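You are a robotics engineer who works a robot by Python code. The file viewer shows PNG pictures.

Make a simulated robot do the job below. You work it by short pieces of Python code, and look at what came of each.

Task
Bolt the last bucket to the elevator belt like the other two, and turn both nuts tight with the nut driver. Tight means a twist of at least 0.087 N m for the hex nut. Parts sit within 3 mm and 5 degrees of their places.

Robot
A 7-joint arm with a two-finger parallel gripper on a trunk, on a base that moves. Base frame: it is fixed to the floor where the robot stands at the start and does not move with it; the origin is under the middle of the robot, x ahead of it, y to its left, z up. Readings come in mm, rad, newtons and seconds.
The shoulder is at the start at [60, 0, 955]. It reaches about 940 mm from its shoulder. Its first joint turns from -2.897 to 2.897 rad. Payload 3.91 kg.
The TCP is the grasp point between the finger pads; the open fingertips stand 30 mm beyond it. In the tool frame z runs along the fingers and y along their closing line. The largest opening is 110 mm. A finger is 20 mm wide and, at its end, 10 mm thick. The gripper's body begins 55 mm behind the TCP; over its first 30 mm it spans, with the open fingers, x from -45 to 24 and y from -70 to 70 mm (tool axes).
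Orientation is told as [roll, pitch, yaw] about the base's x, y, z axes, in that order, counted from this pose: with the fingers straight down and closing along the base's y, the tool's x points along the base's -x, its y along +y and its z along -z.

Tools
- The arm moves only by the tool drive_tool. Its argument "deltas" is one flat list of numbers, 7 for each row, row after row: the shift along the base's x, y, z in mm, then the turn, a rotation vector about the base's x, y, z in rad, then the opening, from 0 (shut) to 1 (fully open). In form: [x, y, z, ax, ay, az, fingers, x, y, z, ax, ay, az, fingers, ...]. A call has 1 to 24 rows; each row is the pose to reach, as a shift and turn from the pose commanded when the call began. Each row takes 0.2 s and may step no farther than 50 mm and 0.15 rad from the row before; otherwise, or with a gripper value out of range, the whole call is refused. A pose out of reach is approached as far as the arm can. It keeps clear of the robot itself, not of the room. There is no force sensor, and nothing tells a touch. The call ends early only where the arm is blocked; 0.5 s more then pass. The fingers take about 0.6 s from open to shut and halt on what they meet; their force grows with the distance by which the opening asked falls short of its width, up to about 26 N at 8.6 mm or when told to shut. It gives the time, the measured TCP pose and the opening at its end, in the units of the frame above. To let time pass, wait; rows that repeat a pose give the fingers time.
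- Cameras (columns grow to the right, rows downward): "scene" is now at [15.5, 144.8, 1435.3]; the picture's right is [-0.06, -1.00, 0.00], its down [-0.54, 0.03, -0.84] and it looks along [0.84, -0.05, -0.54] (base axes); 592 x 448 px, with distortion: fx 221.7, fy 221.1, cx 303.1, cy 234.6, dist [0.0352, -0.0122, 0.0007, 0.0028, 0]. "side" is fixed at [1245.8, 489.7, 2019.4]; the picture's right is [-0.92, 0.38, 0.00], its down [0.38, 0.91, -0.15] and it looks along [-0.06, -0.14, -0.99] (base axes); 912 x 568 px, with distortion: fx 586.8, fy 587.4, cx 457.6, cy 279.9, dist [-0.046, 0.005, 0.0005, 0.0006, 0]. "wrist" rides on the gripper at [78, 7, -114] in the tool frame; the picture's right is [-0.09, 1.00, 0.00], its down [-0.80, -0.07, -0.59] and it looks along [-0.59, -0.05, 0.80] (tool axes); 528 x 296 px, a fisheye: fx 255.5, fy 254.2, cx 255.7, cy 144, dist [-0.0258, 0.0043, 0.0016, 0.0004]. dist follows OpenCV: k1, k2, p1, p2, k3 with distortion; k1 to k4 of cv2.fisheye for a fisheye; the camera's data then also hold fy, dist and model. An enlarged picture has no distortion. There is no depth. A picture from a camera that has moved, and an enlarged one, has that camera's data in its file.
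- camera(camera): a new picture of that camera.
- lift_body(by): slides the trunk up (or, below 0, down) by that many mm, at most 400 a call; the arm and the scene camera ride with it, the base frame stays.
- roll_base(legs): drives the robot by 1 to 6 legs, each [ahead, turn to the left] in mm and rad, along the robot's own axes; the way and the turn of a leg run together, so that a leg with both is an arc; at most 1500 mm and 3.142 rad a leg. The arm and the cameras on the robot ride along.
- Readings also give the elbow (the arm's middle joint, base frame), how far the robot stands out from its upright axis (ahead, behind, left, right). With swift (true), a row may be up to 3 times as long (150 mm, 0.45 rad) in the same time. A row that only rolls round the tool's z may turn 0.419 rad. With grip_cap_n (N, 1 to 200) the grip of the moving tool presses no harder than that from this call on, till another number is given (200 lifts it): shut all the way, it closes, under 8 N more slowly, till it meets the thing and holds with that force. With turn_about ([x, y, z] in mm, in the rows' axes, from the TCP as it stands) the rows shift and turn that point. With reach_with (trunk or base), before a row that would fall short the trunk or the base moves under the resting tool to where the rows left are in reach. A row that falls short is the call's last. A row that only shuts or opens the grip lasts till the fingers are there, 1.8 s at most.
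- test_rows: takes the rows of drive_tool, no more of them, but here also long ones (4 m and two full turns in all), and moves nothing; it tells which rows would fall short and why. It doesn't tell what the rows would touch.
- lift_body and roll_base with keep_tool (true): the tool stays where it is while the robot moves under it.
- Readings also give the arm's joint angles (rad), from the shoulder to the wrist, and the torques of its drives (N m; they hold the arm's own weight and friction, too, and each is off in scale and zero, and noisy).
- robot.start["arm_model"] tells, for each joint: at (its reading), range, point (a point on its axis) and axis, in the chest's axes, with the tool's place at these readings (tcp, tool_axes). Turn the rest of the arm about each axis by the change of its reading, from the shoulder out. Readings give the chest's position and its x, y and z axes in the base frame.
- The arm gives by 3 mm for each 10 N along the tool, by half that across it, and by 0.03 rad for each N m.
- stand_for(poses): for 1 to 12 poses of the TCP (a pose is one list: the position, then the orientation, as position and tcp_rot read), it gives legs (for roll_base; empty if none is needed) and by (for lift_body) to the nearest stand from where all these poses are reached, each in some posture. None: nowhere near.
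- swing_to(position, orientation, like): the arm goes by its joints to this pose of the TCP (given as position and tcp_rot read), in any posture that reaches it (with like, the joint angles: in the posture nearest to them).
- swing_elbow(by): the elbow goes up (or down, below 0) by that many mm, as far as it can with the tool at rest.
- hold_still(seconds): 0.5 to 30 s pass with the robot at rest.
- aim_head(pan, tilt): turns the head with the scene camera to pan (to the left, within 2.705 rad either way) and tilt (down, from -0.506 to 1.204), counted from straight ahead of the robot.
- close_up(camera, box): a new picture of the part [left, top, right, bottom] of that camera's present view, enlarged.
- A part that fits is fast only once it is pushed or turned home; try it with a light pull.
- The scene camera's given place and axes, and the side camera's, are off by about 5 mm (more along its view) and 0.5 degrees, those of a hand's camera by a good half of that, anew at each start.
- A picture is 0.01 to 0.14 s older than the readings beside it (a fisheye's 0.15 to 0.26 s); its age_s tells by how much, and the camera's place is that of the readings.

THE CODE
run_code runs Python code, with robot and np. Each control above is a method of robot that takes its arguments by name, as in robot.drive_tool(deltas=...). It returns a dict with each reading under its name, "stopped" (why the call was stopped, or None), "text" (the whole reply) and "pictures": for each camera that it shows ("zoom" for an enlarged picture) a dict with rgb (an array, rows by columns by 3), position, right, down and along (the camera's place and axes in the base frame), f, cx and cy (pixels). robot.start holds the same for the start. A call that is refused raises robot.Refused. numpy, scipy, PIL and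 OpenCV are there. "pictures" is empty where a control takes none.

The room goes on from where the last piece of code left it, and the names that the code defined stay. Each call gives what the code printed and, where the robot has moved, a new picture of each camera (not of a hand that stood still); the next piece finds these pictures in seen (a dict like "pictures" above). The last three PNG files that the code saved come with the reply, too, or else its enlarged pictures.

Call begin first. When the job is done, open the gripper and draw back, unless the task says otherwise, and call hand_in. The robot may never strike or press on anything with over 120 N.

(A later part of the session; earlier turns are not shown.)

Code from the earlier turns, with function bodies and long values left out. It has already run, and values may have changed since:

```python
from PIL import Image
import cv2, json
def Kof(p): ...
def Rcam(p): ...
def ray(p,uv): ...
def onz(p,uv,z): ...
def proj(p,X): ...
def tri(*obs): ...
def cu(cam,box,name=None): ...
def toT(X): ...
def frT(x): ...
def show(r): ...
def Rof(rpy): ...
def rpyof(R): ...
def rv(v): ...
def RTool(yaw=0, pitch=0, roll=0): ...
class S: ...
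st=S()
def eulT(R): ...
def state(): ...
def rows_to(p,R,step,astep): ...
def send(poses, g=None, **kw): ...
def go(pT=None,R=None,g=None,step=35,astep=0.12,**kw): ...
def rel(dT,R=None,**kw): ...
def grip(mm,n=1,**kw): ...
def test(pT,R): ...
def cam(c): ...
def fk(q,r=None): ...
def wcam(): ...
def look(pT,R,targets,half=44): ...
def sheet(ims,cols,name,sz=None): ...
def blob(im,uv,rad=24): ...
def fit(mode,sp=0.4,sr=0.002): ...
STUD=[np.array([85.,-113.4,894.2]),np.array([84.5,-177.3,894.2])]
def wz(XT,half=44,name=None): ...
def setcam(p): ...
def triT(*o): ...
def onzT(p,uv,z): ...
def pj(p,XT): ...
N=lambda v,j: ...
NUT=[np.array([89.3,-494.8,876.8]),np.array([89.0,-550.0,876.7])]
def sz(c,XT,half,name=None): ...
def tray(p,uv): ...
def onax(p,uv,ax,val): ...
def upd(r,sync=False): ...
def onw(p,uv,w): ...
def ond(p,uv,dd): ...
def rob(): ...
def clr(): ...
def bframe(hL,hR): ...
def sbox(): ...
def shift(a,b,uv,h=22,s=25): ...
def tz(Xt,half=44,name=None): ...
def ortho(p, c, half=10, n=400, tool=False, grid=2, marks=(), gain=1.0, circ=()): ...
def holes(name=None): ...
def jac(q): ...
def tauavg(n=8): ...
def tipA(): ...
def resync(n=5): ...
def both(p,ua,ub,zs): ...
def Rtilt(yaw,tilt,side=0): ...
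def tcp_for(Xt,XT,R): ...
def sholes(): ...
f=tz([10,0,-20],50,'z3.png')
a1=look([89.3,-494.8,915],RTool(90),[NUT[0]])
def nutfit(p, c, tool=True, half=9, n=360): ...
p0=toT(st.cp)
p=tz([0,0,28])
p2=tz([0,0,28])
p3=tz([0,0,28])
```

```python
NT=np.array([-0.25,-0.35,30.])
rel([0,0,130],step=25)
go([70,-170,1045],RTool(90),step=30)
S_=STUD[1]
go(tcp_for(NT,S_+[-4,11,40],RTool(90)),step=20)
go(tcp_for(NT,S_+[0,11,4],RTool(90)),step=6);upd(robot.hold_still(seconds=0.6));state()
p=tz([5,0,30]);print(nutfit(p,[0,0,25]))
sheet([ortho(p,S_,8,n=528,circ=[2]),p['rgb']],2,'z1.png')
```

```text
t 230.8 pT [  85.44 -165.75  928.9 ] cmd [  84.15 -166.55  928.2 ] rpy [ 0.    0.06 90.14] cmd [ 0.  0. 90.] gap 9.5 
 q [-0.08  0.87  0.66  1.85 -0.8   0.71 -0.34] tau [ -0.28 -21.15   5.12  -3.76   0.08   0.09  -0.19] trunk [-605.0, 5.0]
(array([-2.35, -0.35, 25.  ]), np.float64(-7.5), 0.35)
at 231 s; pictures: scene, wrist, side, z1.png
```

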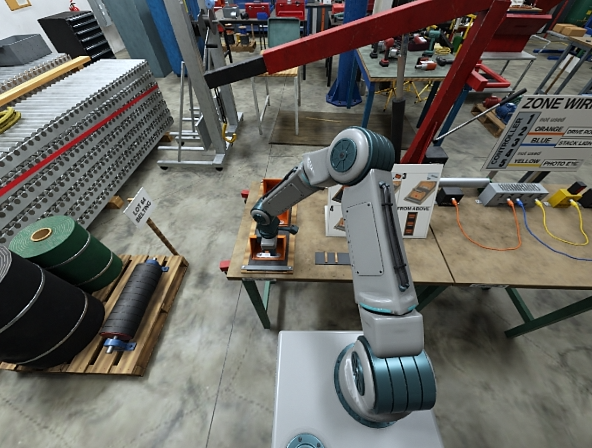

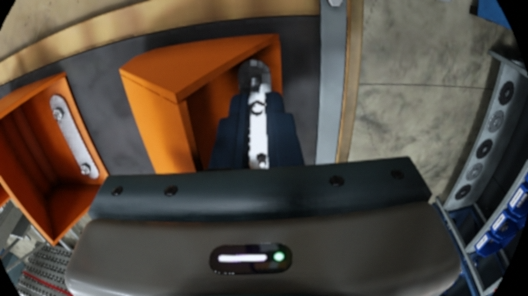

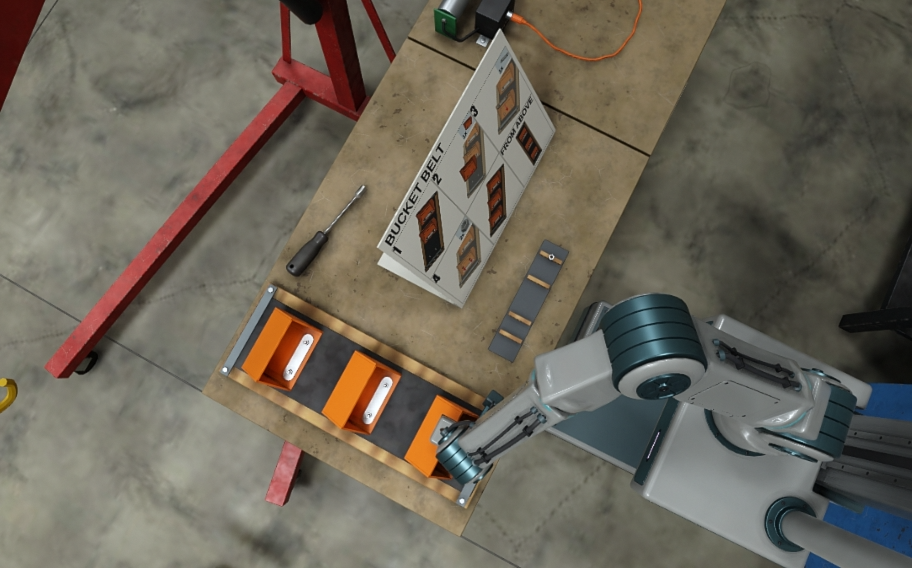

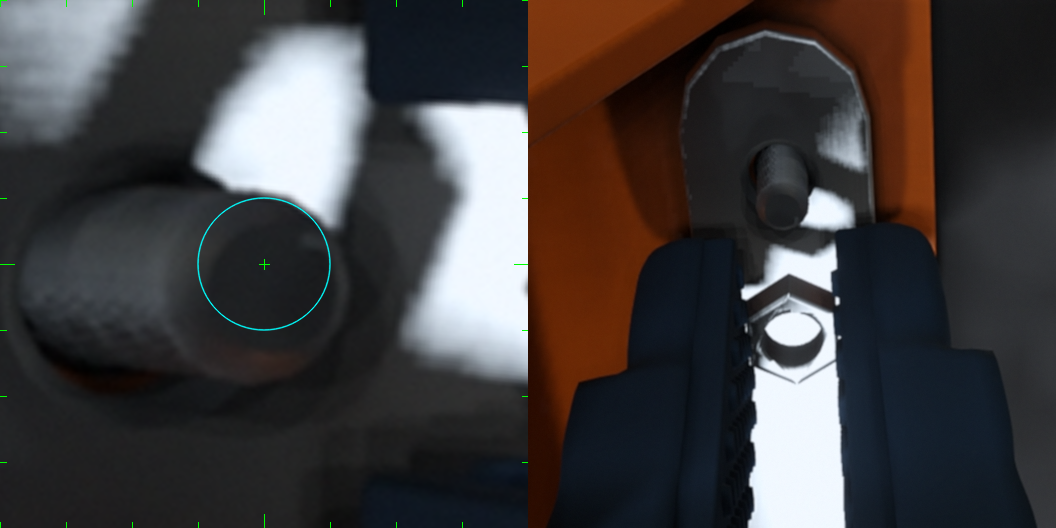

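```python
rel([0,-11,0],step=4)
ims=[]
for dz in (-2.5,-1.5,-1.5):
    rel([0,0,dz],step=1.3);upd(robot.hold_still(seconds=0.5));p=tz([2,0,30])
    print(toT(st.cp),toT(st.p)-toT(st.cp),st.tau)
    ims.append(ortho(p,NT,9,n=500,tool=True,circ=[2,3],gain=1.6))
sheet(ims,3,'z1.png')
```

```text
[  84.15 -177.55  925.7 ] [-1.05 -0.05  0.9 ] [  0.2  -21.07   5.02  -3.62   0.08   0.1   -0.18]
[  84.15 -177.55  924.2 ] [ 0.59 -0.9   2.1 ] [ -0.03 -20.88   4.84  -3.86   0.06   0.08  -0.15]
[  84.15 -177.55  922.7 ] [0.61 0.38 0.9 ] [  0.1  -21.02   4.8   -3.62   0.09   0.09  -0.16]
at 235 s; pictures: scene, wrist, side, z1.png
```

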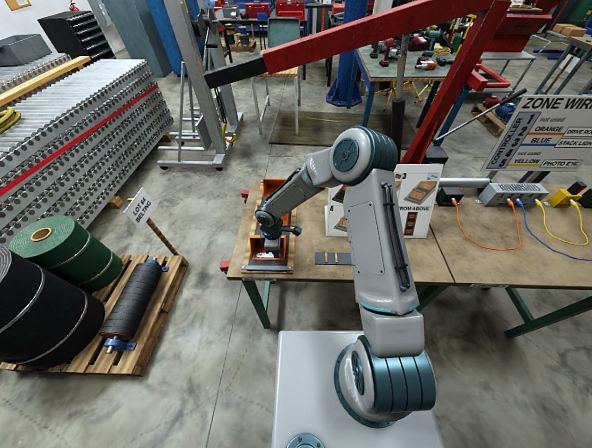

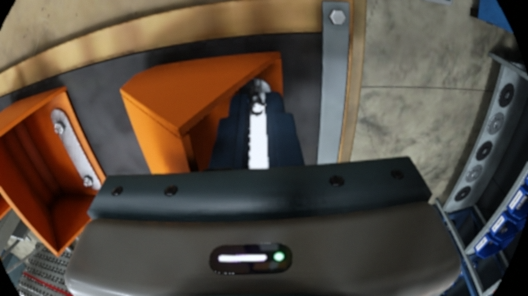

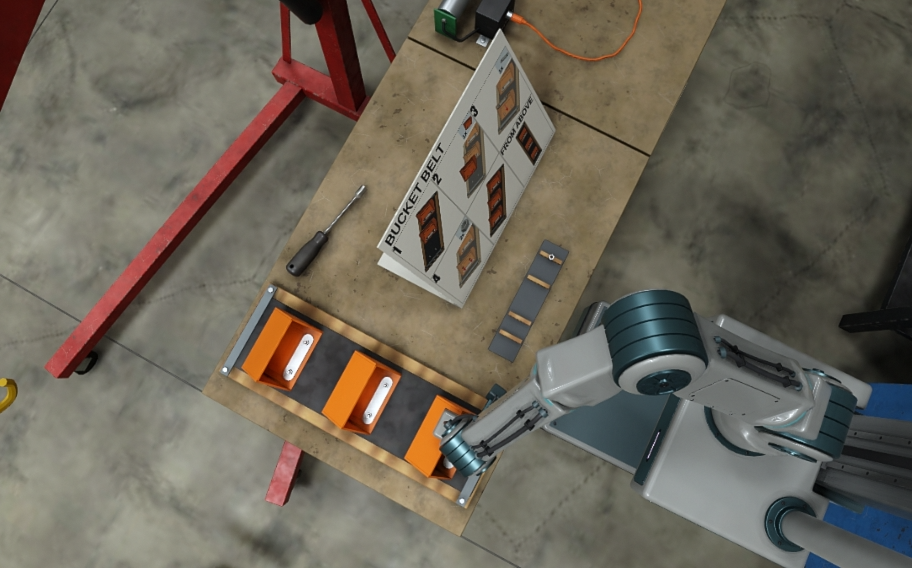

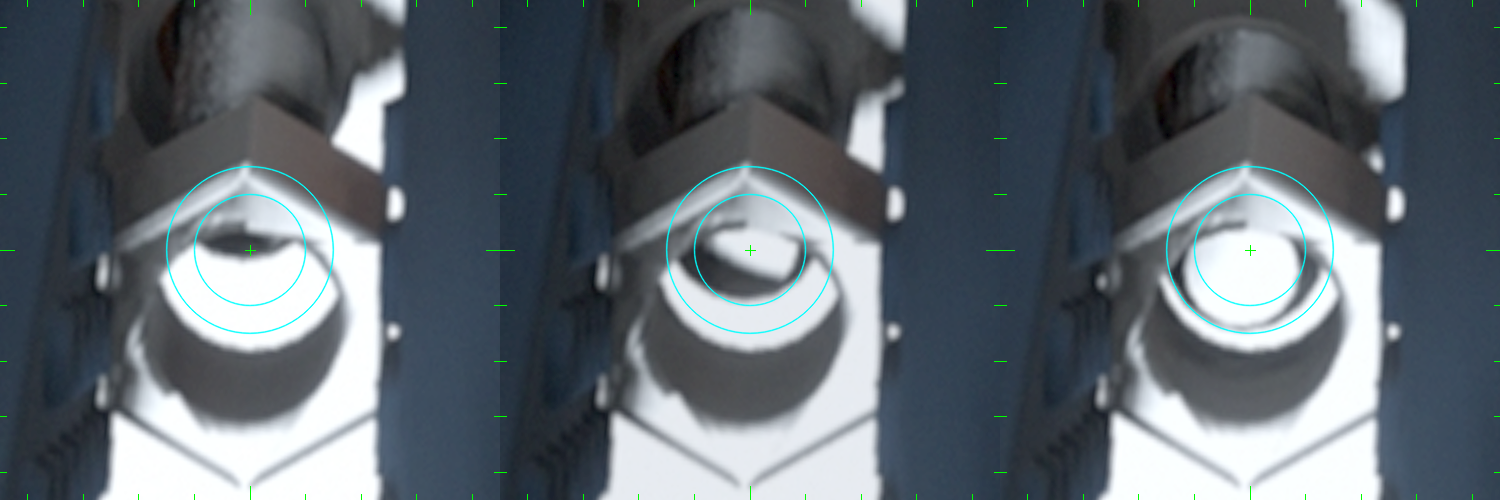

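```python
def tq(n=4):
    T=[]
    for _ in range(n): upd(robot.hold_still(seconds=0.5));T.append(st.tau)
    return np.mean(T,0)
t0=tq();print(t0)
ims=[]
for dz in (-1.3,-1.3):
    rel([0,0,dz],step=1.3);t=tq();p=tz([2,0,30])
    print(toT(st.cp),toT(st.p)-toT(st.cp),t-t0)
    ims.append(ortho(p,NT,9,n=500,tool=True,circ=[2,3],gain=1.6))
    if t[1]-t0[1]>1: break
sheet(ims,2,'z1.png')
```

```text
[ -0.07 -20.87   4.64  -3.77   0.07   0.08  -0.14]
[  84.15 -177.55  921.4 ] [1.56 0.11 0.3 ] [-0.19 -0.14  0.37  0.15  0.02 -0.05 -0.02]
[  84.15 -177.55  920.1 ] [2.51 0.63 0.7 ] [-0.42  1.21  0.14  0.52  0.05 -0.14  0.  ]
at 242 s; pictures: scene, wrist, side, z1.png
```

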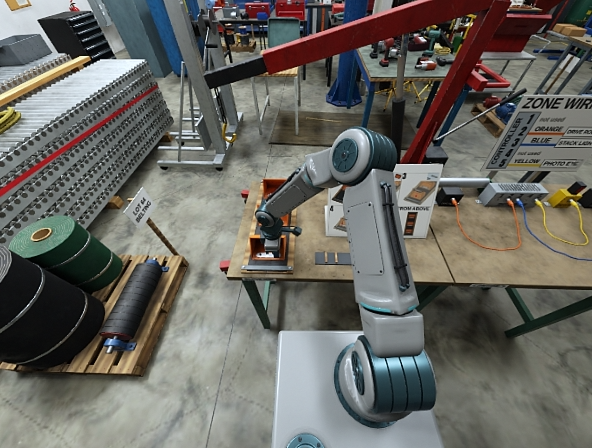

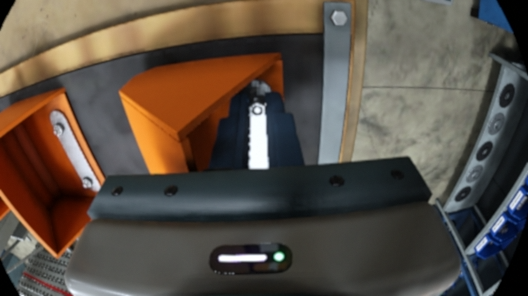

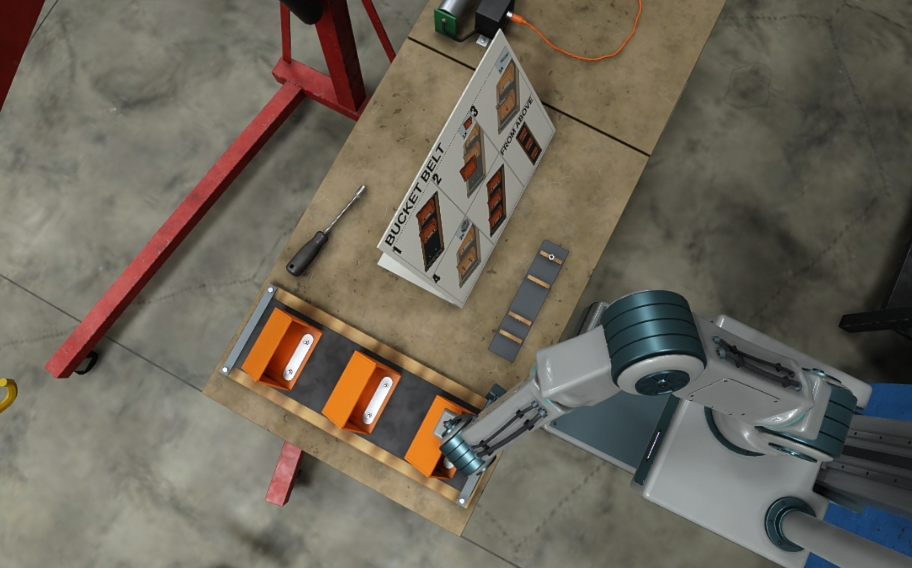

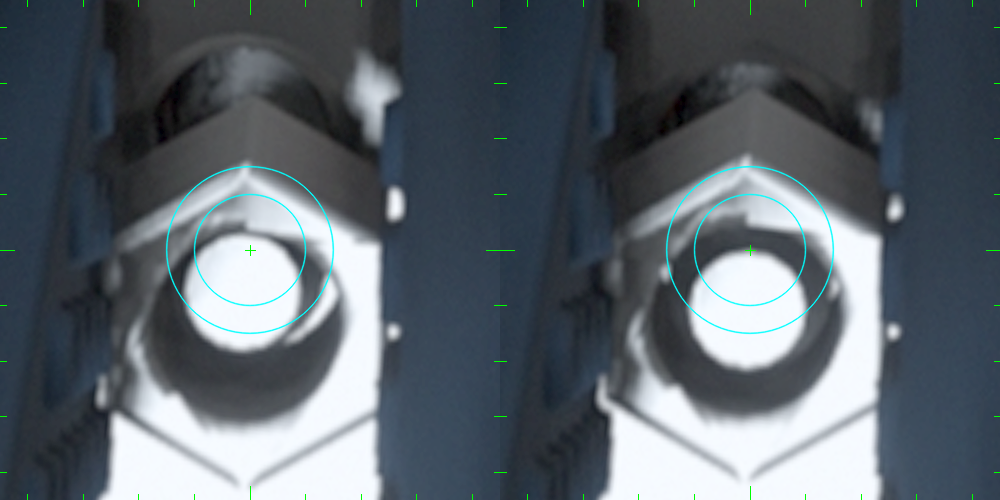

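```python
def spin(yaw0,yaw1,Xt,axis,z0,z1,astep=8,**kw):
    n=max(1,int(np.ceil(abs(yaw1-yaw0)/astep)));P=[]
    for i in range(1,n+1):
        R=RTool(yaw0+(yaw1-yaw0)*i/n);p=tcp_for(Xt,[axis[0],axis[1],0],R);p[2]=z0+(z1-z0)*i/n;P.append((frT(p),R))
    return send(P,**kw)
ax=toT(st.cp+st.cR@NT)[:2]+[0.4,0.1];print(ax)
z=920.1;yaw=90;ims=[]
for k in range(4):
    spin(yaw,yaw-45,NT,ax,z,z-0.12);yaw-=45;z-=0.12
    t=tq(2);p=tz([2,0,30]);print(yaw,toT(st.p)-toT(st.cp),eulT(st.R),t,st.gap,st.q[[0,2,4,6]])
    ims.append(ortho(p,NT,9,n=400,tool=True,circ=[2,3],gain=1.6))
    if abs(t[6]+0.16)>0.15 or abs(t[5]-0.08)>0.9: break
sheet(ims,4,'z1.png')
```

```text
[  84.9 -177.2]
45 [-0.15 -0.72  1.82] [ 0.06 -0.06 45.05] [  0.98 -20.66   2.3   -3.58  -0.1    0.53  -0.21] 9.5 [-0.2   0.46 -0.6   0.28]
0 [-0.53 -0.3   1.84] [-0.    0.29  0.3 ] [  0.72 -22.02   1.5   -5.41  -0.18  -0.36  -0.12] 9.5 [-0.34  0.28 -0.38  0.89]
-45 [-0.57 -0.35  0.26] [  0.     0.17 -45.02] [  1.52 -21.81  -0.75  -4.93  -0.32  -0.24  -0.14] 9.5 [-0.48  0.1  -0.12  1.46]
-90 [0.37 0.5  1.98] [ -0.46  -0.06 -90.17] [  1.16 -23.48  -1.54  -6.35  -0.12  -0.68  -0.17] 9.5 [-0.62 -0.09  0.13  2.04]
at 253 s; pictures: scene, wrist, side, z1.png
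```

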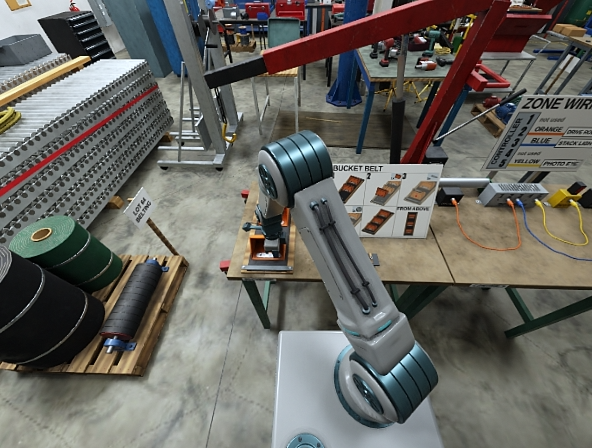

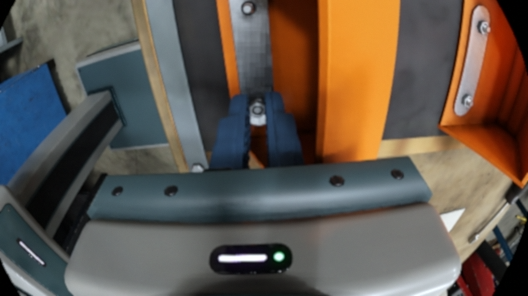

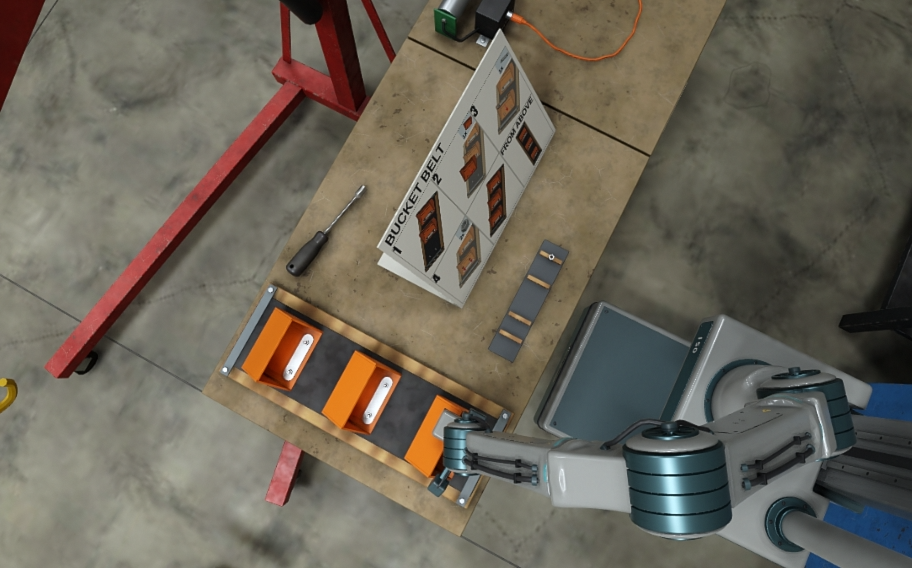

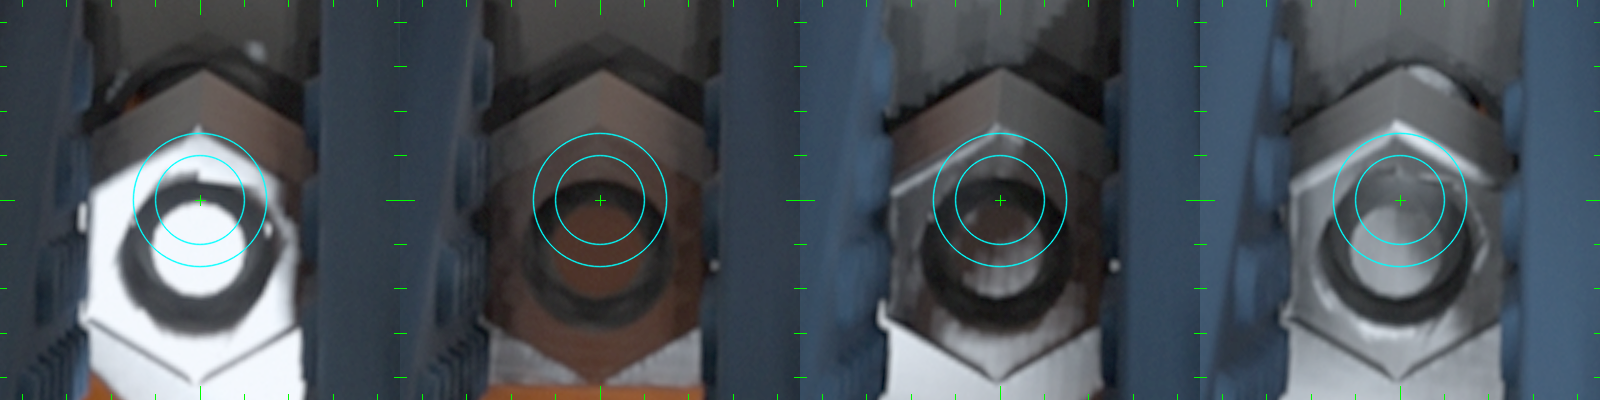

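```python
spin(yaw,-150,NT,ax,z,z-0.1);yaw=-150;z-=0.1
t0=tq(4);print(toT(st.p)-toT(st.cp),t0,st.q);pa=tz([2,0,30])
rel([0,0,3],step=1);t1=tq(4);print(toT(st.p)-toT(st.cp),t1-t0);pb=tz([2,0,30])
rel([0,0,-2],step=1)
sheet([pa['rgb'],pb['rgb']],2,'z1.png')
```

```text
[0.64 0.67 0.68] [  1.15 -20.76  -3.46  -3.3   -0.25   0.07  -0.17] [-0.84  0.79 -0.38  1.87  0.52  0.58  2.76]
[ 0.5   0.66 -2.02] [-0.56 -2.8  -0.33 -0.07  0.02  0.49  0.01]
at 260 s; pictures: scene, wrist, side, z1.png
```

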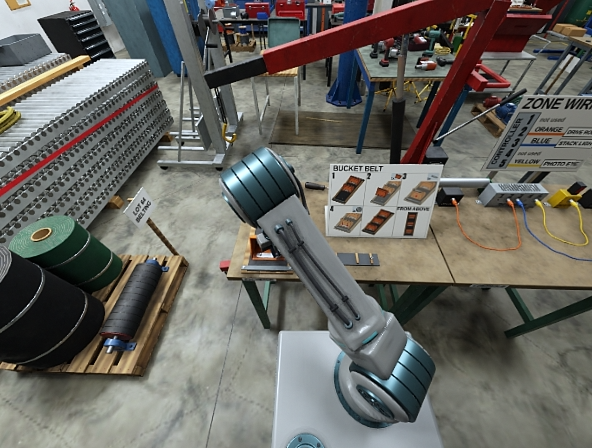

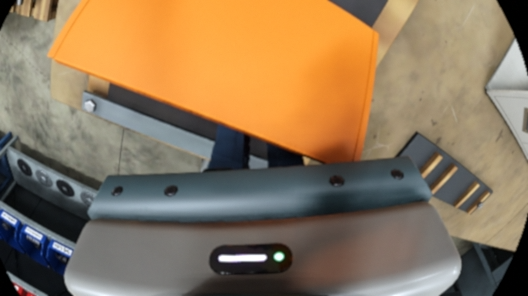

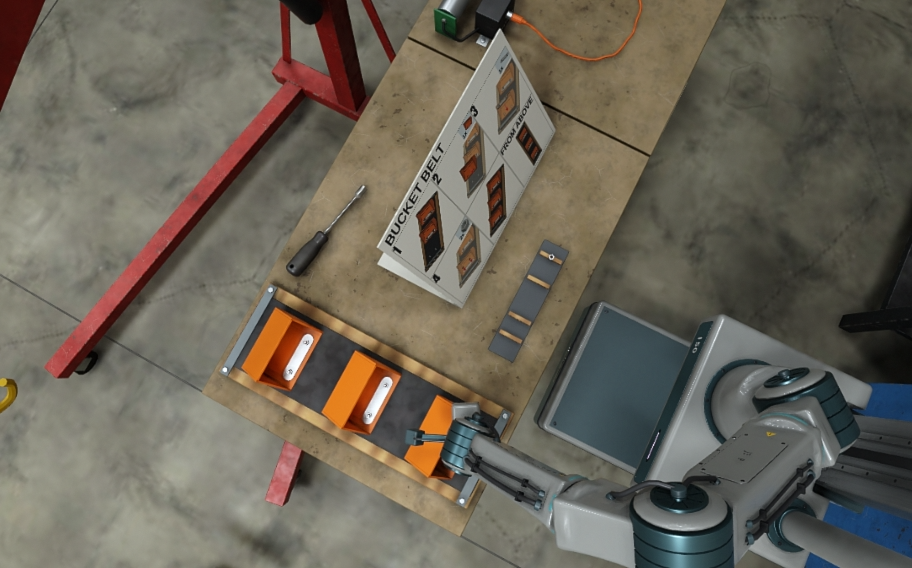

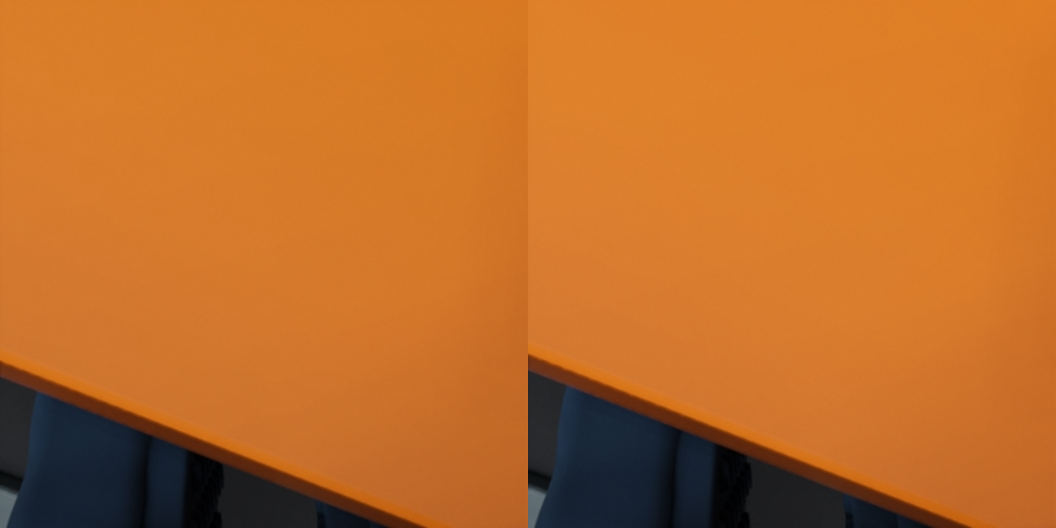

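```python
grip(14.5,3)
rel([0,0,12],step=4);z=toT(st.cp)[2]
grip(6,2)
spin(-150,90,NT,ax,z,z,astep=8.4)
grip(14.5,2)
go(tcp_for(NT,[ax[0],ax[1],892],RTool(90)),step=3)
go(tcp_for(NT,[ax[0],ax[1],889.6],RTool(90)),step=3);upd(robot.hold_still(seconds=0.5));state()
p=tz([2,0,30]);print(nutfit(p,[0,0,25]))
sheet([ortho(p,NT-[0,0,5],9,n=528,tool=True,circ=[2,5],gain=1.6),p['rgb']],2,'z1.png')
```

```text
t 272.6 pT [  84.64 -177.32  921.8 ] cmd [  84.55 -177.45  919.6 ] rpy [ 0.11  0.06 90.37] cmd [ 0.  0. 90.] gap 14.9 
 q [-0.15  0.83  0.53  1.87 -0.69  0.63 -0.44] tau [ -0.06 -21.27   4.11  -3.72   0.08   0.1   -0.15] trunk [-605.0, 5.0]
(array([ 0.75, -0.3 , 25.  ]), np.float64(1.5), 0.29)
at 273 s; pictures: scene, wrist, side, z1.png
```

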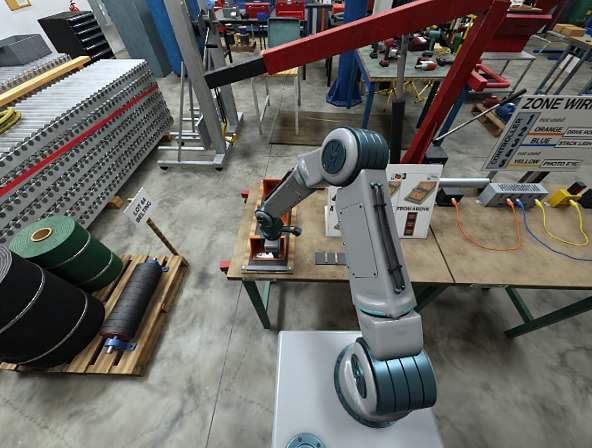

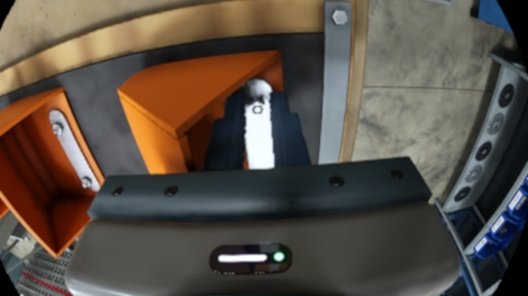

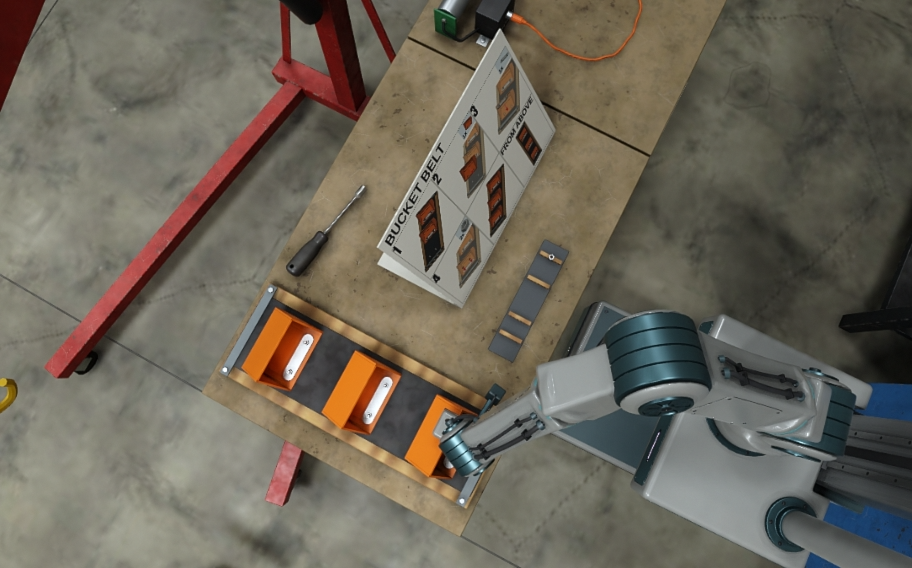

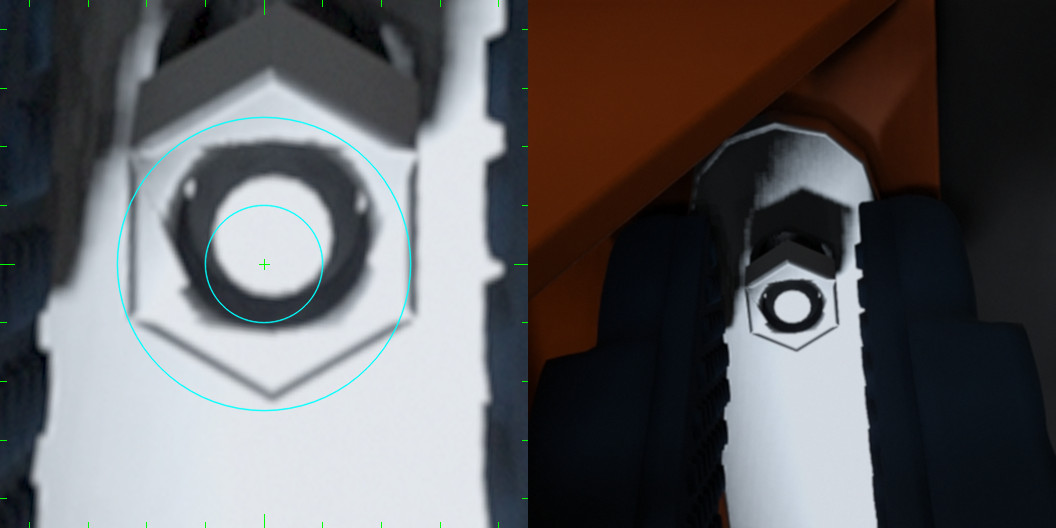

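```python
rel([0,0,-1.2]);grip(0,2,grip_cap_n=15);t=tq(2);print(t,st.gap)
z=toT(st.cp)[2]
spin(90,-30,NT,ax,z,z-0.33);t=tq(2);print(t,st.gap)
spin(-30,-150,NT,ax,z-0.33,z-0.66);t=tq(2);print(t,st.gap,st.q)
grip(14.5,3)
rel([0,0,12],step=4);grip(6,2);rel([-12,0,100],step=20)
z=toT(st.cp)[2];p=toT(st.cp)
spin(-150,0,[0,0,0],p,z,z,astep=8.4)
m3=look([60,-146,1000],RTool(0),[STUD[1],STUD[0]]);state()
sheet([z_['rgb'] for z_ in m3['z']],2,'z1.png')
```

```text
[ -0.12 -21.27   4.05  -3.91   0.04  -0.04  -0.15] 9.6
[ -0.   -21.41   0.78  -4.23   0.06  -0.01  -0.18] 9.6
[ -0.33 -22.7   -3.05  -4.88   0.15  -0.08  -0.16] 9.6 [-0.89  0.81 -0.44  1.87  0.6   0.59  2.7 ]
t 295.1 pT [  59.54 -146.99 1001.6 ] cmd [  60. -146. 1000.] rpy [-0.23 -0.23  0.02] cmd [0. 0. 0.] gap 6.4 
 q [-0.61  0.58  0.04  1.88 -0.04  0.67  0.69] tau [  0.11 -20.03   0.48  -5.14   0.08   0.1   -0.17] trunk [-605.0, 5.0]
at 295 s; pictures: scene, wrist, side, z1.png
```

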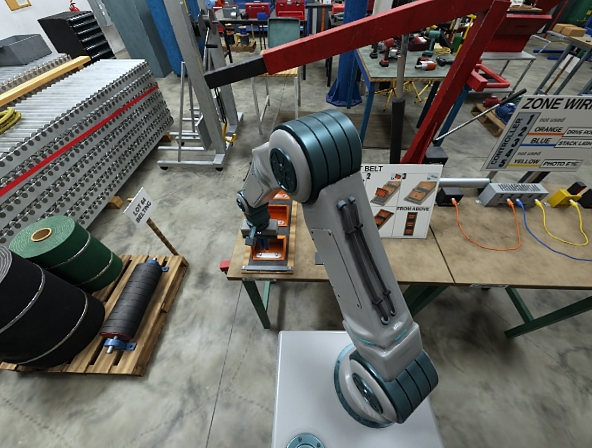

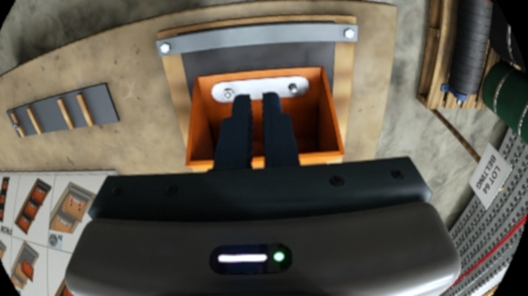

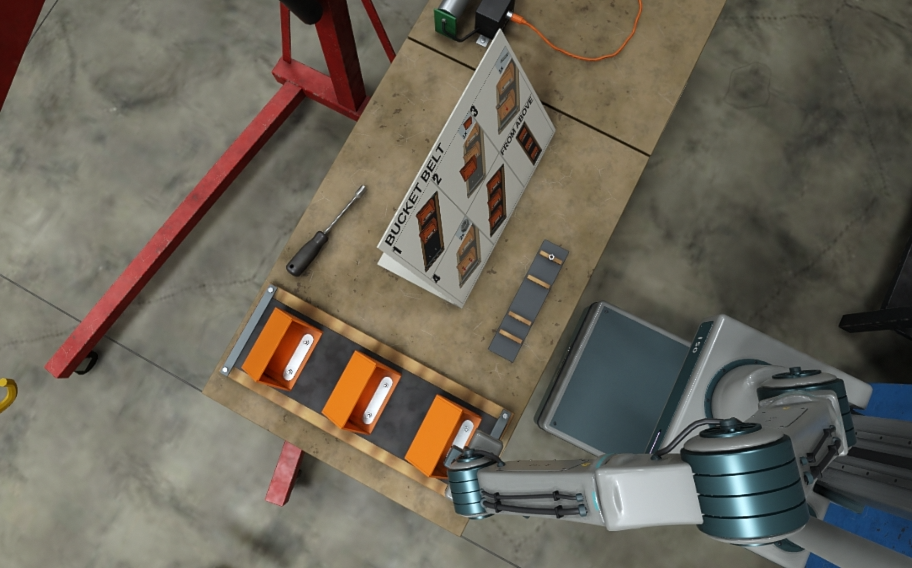

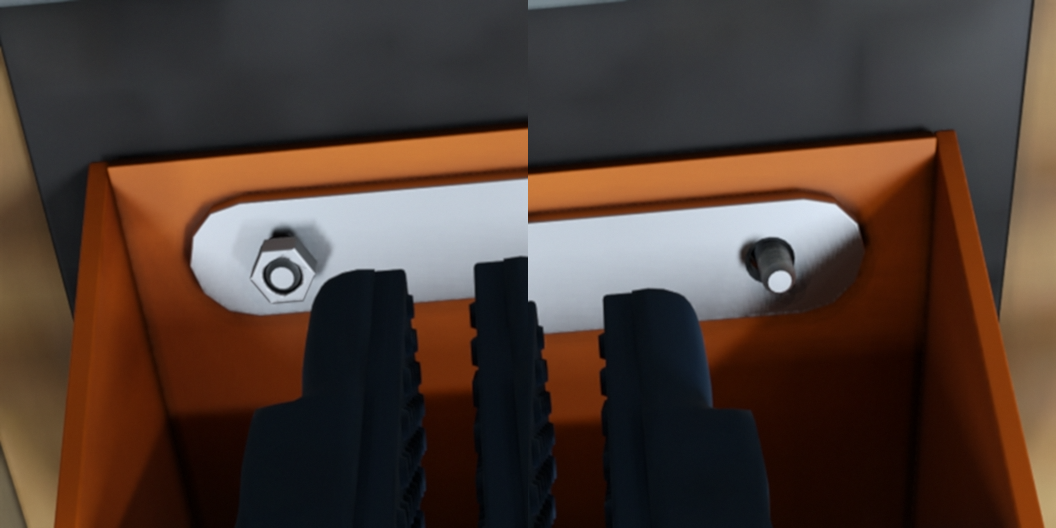

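```python
go([70,-250,1045],RTool(45),g=18/110)
go([89,-550,1000],RTool(90))
go([90,-550,925],step=20)
go([90,-550,908],step=5);upd(robot.hold_still(seconds=0.6));state()
p=tz([0,0,28]);zt=toT(p['tp'])[2]-877.5
print(zt,nutfit(p,[0,0,zt]));Image.fromarray(p['rgb']).save('z1.png')
```

```text
t 302.3 pT [  89.78 -549.45  909.6 ] cmd [  90. -550.  908.] rpy [ 0.06  0.34 89.91] cmd [ 0.  0. 90.] gap 18.1 
 q [ 0.45  0.71  0.23  2.09 -0.41  0.39 -1.44] tau [ -0.1  -19.62   1.5   -3.18   0.06   0.02  -0.17] trunk [-605.0, 5.0]
31.299999999999955 (array([ 0.35,  0.  , 31.3 ]), np.float64(0.0), 0.93)
at 302 s; pictures: scene, wrist, side, z1.png
```

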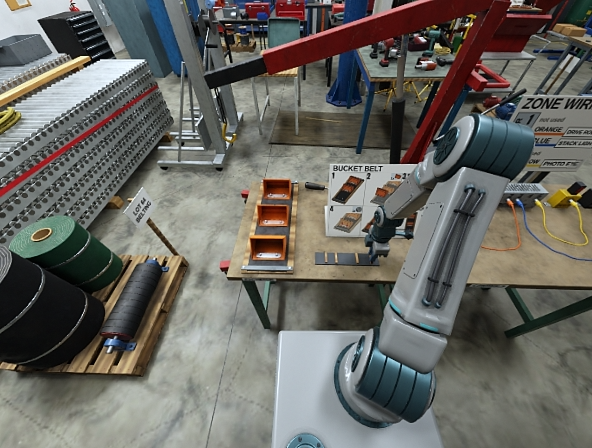

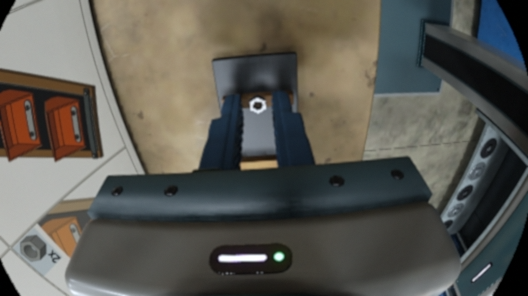

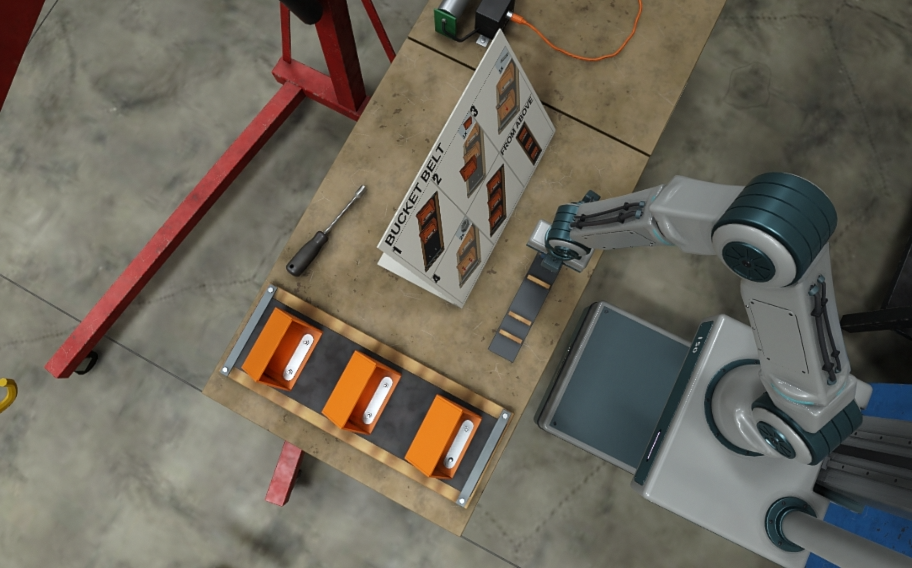

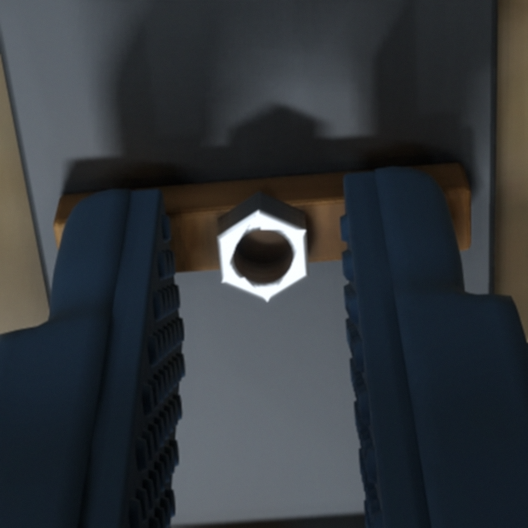

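```python
t0=tq(2)
go([90.1,-550.4,902.5],step=1.8);t=tq(2)
p=tz([0,0,28]);r_=nutfit(p,[0,0,25]);print(toT(st.p)-toT(st.cp),t-t0,r_)
if abs(r_[0][0])<0.9 and abs(r_[0][1])<1.5:
    grip(0,2,grip_cap_n=20);upd(robot.hold_still(seconds=0.5));p2=tz([0,0,28]);print(st.gap,nutfit(p2,[0,0,25]))
    rel([0,0,12],step=3);upd(robot.hold_still(seconds=0.5));p3=tz([0,0,28]);r_=nutfit(p3,[0,0,25]);print(st.gap,r_)
    sheet([p['rgb'],p2['rgb'],p3['rgb']],3,'z1.png')
```

```text
[1.02 0.22 1.1 ] [ 0.03 -0.41 -0.03  0.09 -0.01  0.02 -0.01] (array([ 0.15,  0.4 , 25.  ]), np.float64(0.0), 0.93)
9.3 (array([ 0.1 , -0.35, 25.  ]), np.float64(0.0), 0.78)
9.3 (array([ 0.05, -0.35, 25.  ]), np.float64(0.0), 0.74)
at 309 s; pictures: scene, wrist, side, z1.png
```

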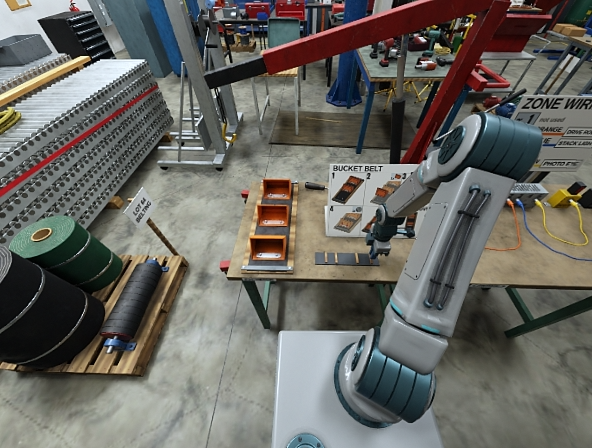

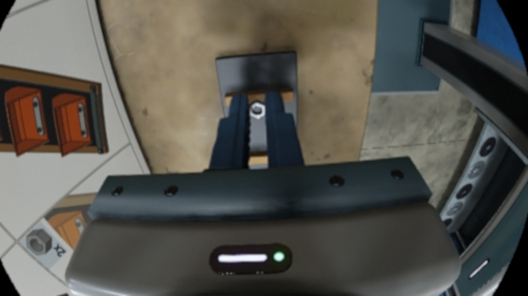

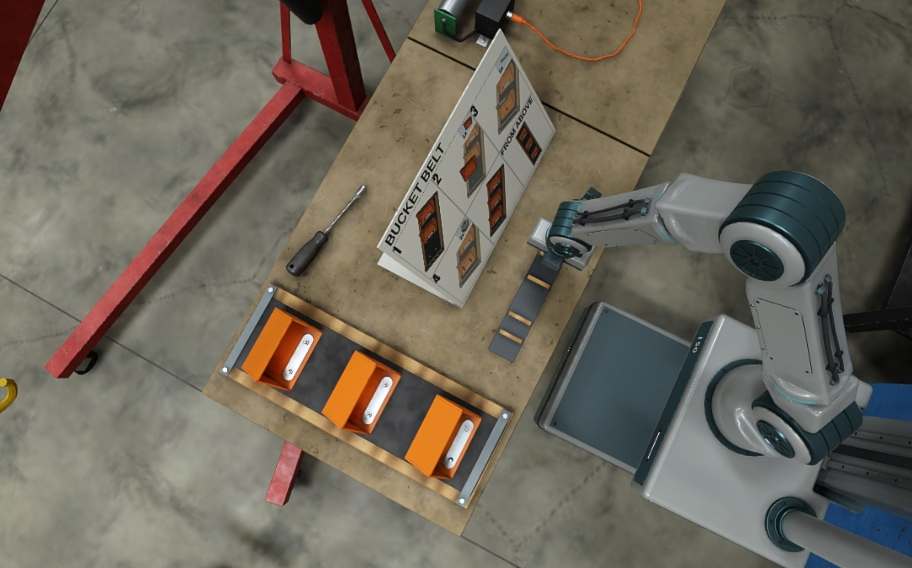

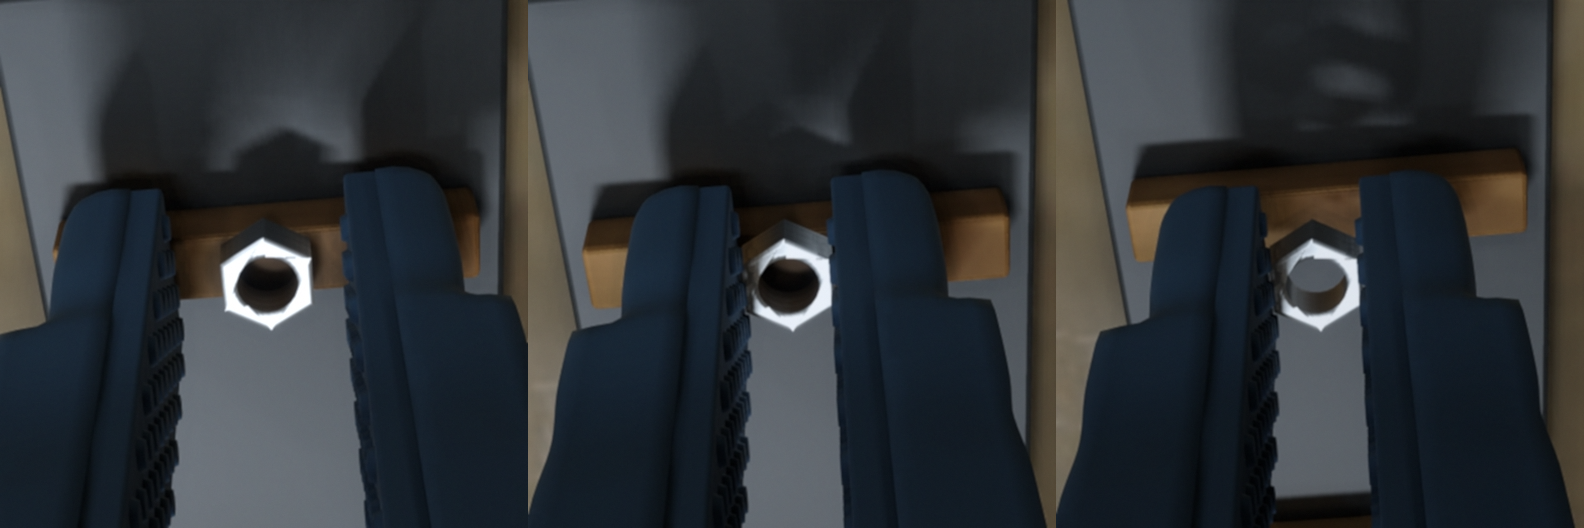

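```python
axB=ax.copy()
NT=np.array([0.0,-0.35,30.])
rel([0,0,130],step=25)
go([70,-110,1045],RTool(90),step=30)
S_=STUD[0]
go(tcp_for(NT,S_+[-4,10,40],RTool(90)),step=20)
go(tcp_for(NT,S_+[0,10,4],RTool(90)),step=6);upd(robot.hold_still(seconds=0.6));state()
p=tz([5,0,30]);print(toT(p['tp']+p['tR']@NT)-S_)
sheet([ortho(p,S_,8,n=528,circ=[2],gain=1.5),p['rgb']],2,'z1.png')
```

```text
t 318.1 pT [  84.41 -104.71  929.1 ] cmd [  84.65 -103.4   928.2 ] rpy [ 0.06 -0.06 90.43] cmd [ 0.  0. 90.] gap 9.3 
 q [-0.41  0.84  0.36  1.71 -0.44  0.67 -0.55] tau [  0.13 -22.95   3.06  -4.49   0.06   0.05  -0.16] trunk [-605.0, 5.0]
[-0.13  9.36  4.45]
at 318 s; pictures: scene, wrist, side, z1.png
```

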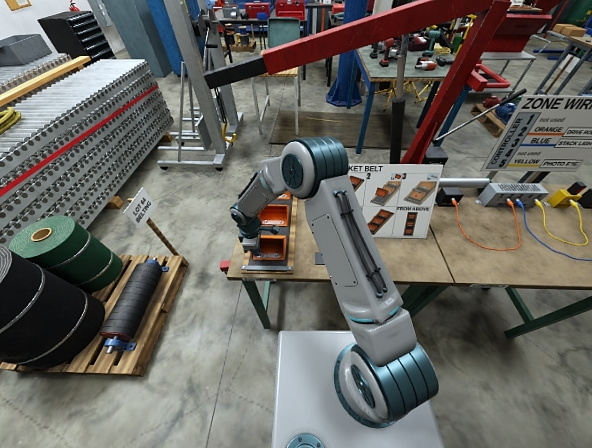

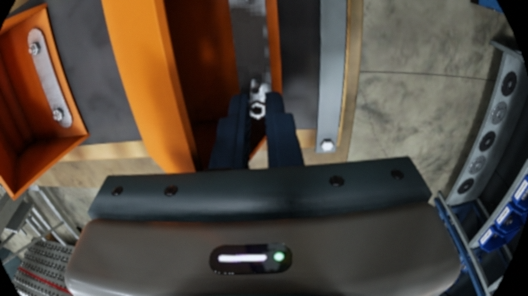

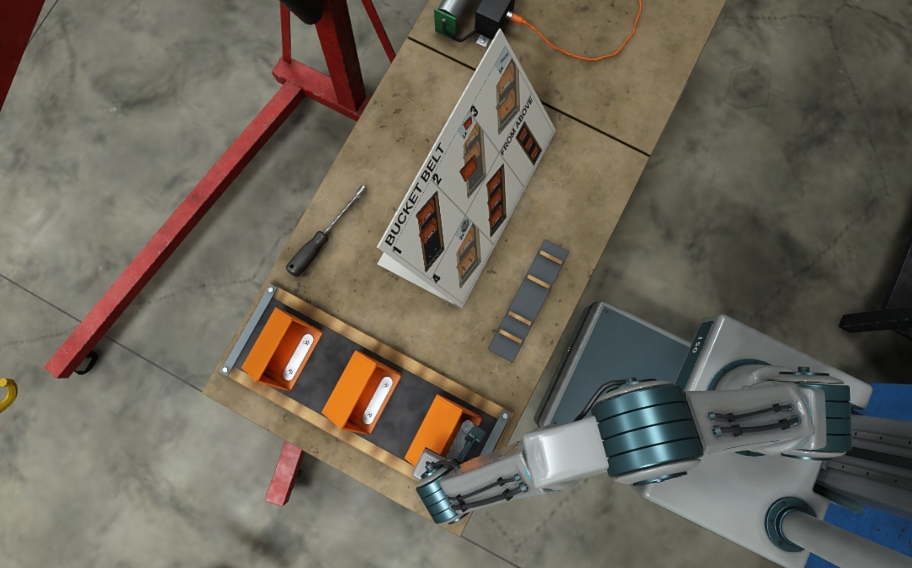

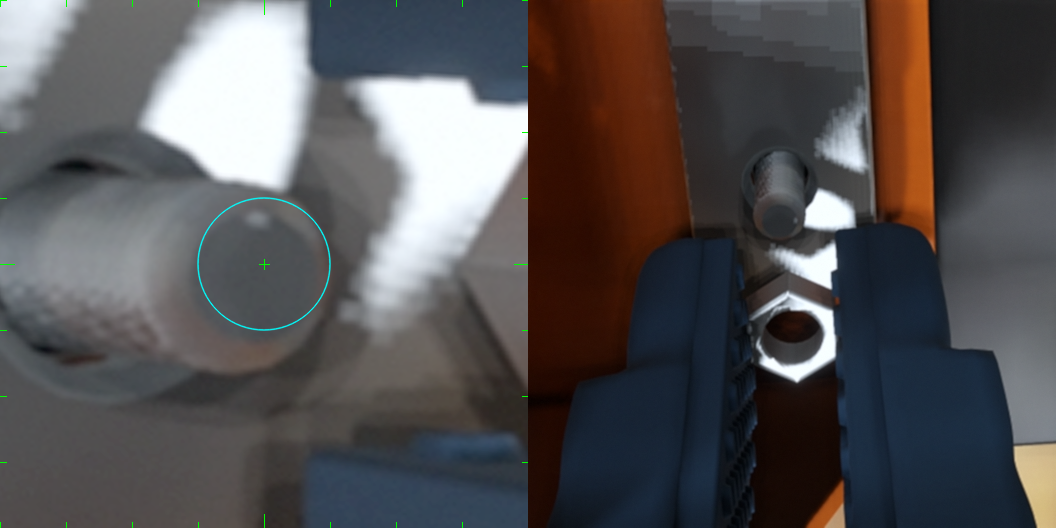

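```python
rel([0.5,-9.5,0],step=4)
ims=[];t0=tq(3)
for dz in (-4,-1.5,-1.4):
    rel([0,0,dz],step=1.4);t=tq(2);p=tz([2,0,30])
    print(toT(st.cp),toT(st.p)-toT(st.cp),t-t0)
    ims.append(ortho(p,NT,9,n=500,tool=True,circ=[2,3],gain=1.6))
    if t[1]-t0[1]>1.2: break
sheet(ims,3,'z1.png')
```

```text
[  85.15 -112.9   924.2 ] [0.45 0.56 1.  ] [-0.07 -0.29 -0.09  0.16  0.02 -0.01  0.  ]
[  85.15 -112.9   922.7 ] [-0.95 -0.49  0.6 ] [ 0.06 -0.22 -0.05  0.13  0.   -0.01  0.02]
[  85.15 -112.9   921.3 ] [ 0.34 -1.44  0.4 ] [-0.61 -1.36  0.66 -0.54  0.1  -0.32  0.  ]
at 326 s; pictures: scene, wrist, side, z1.png
```

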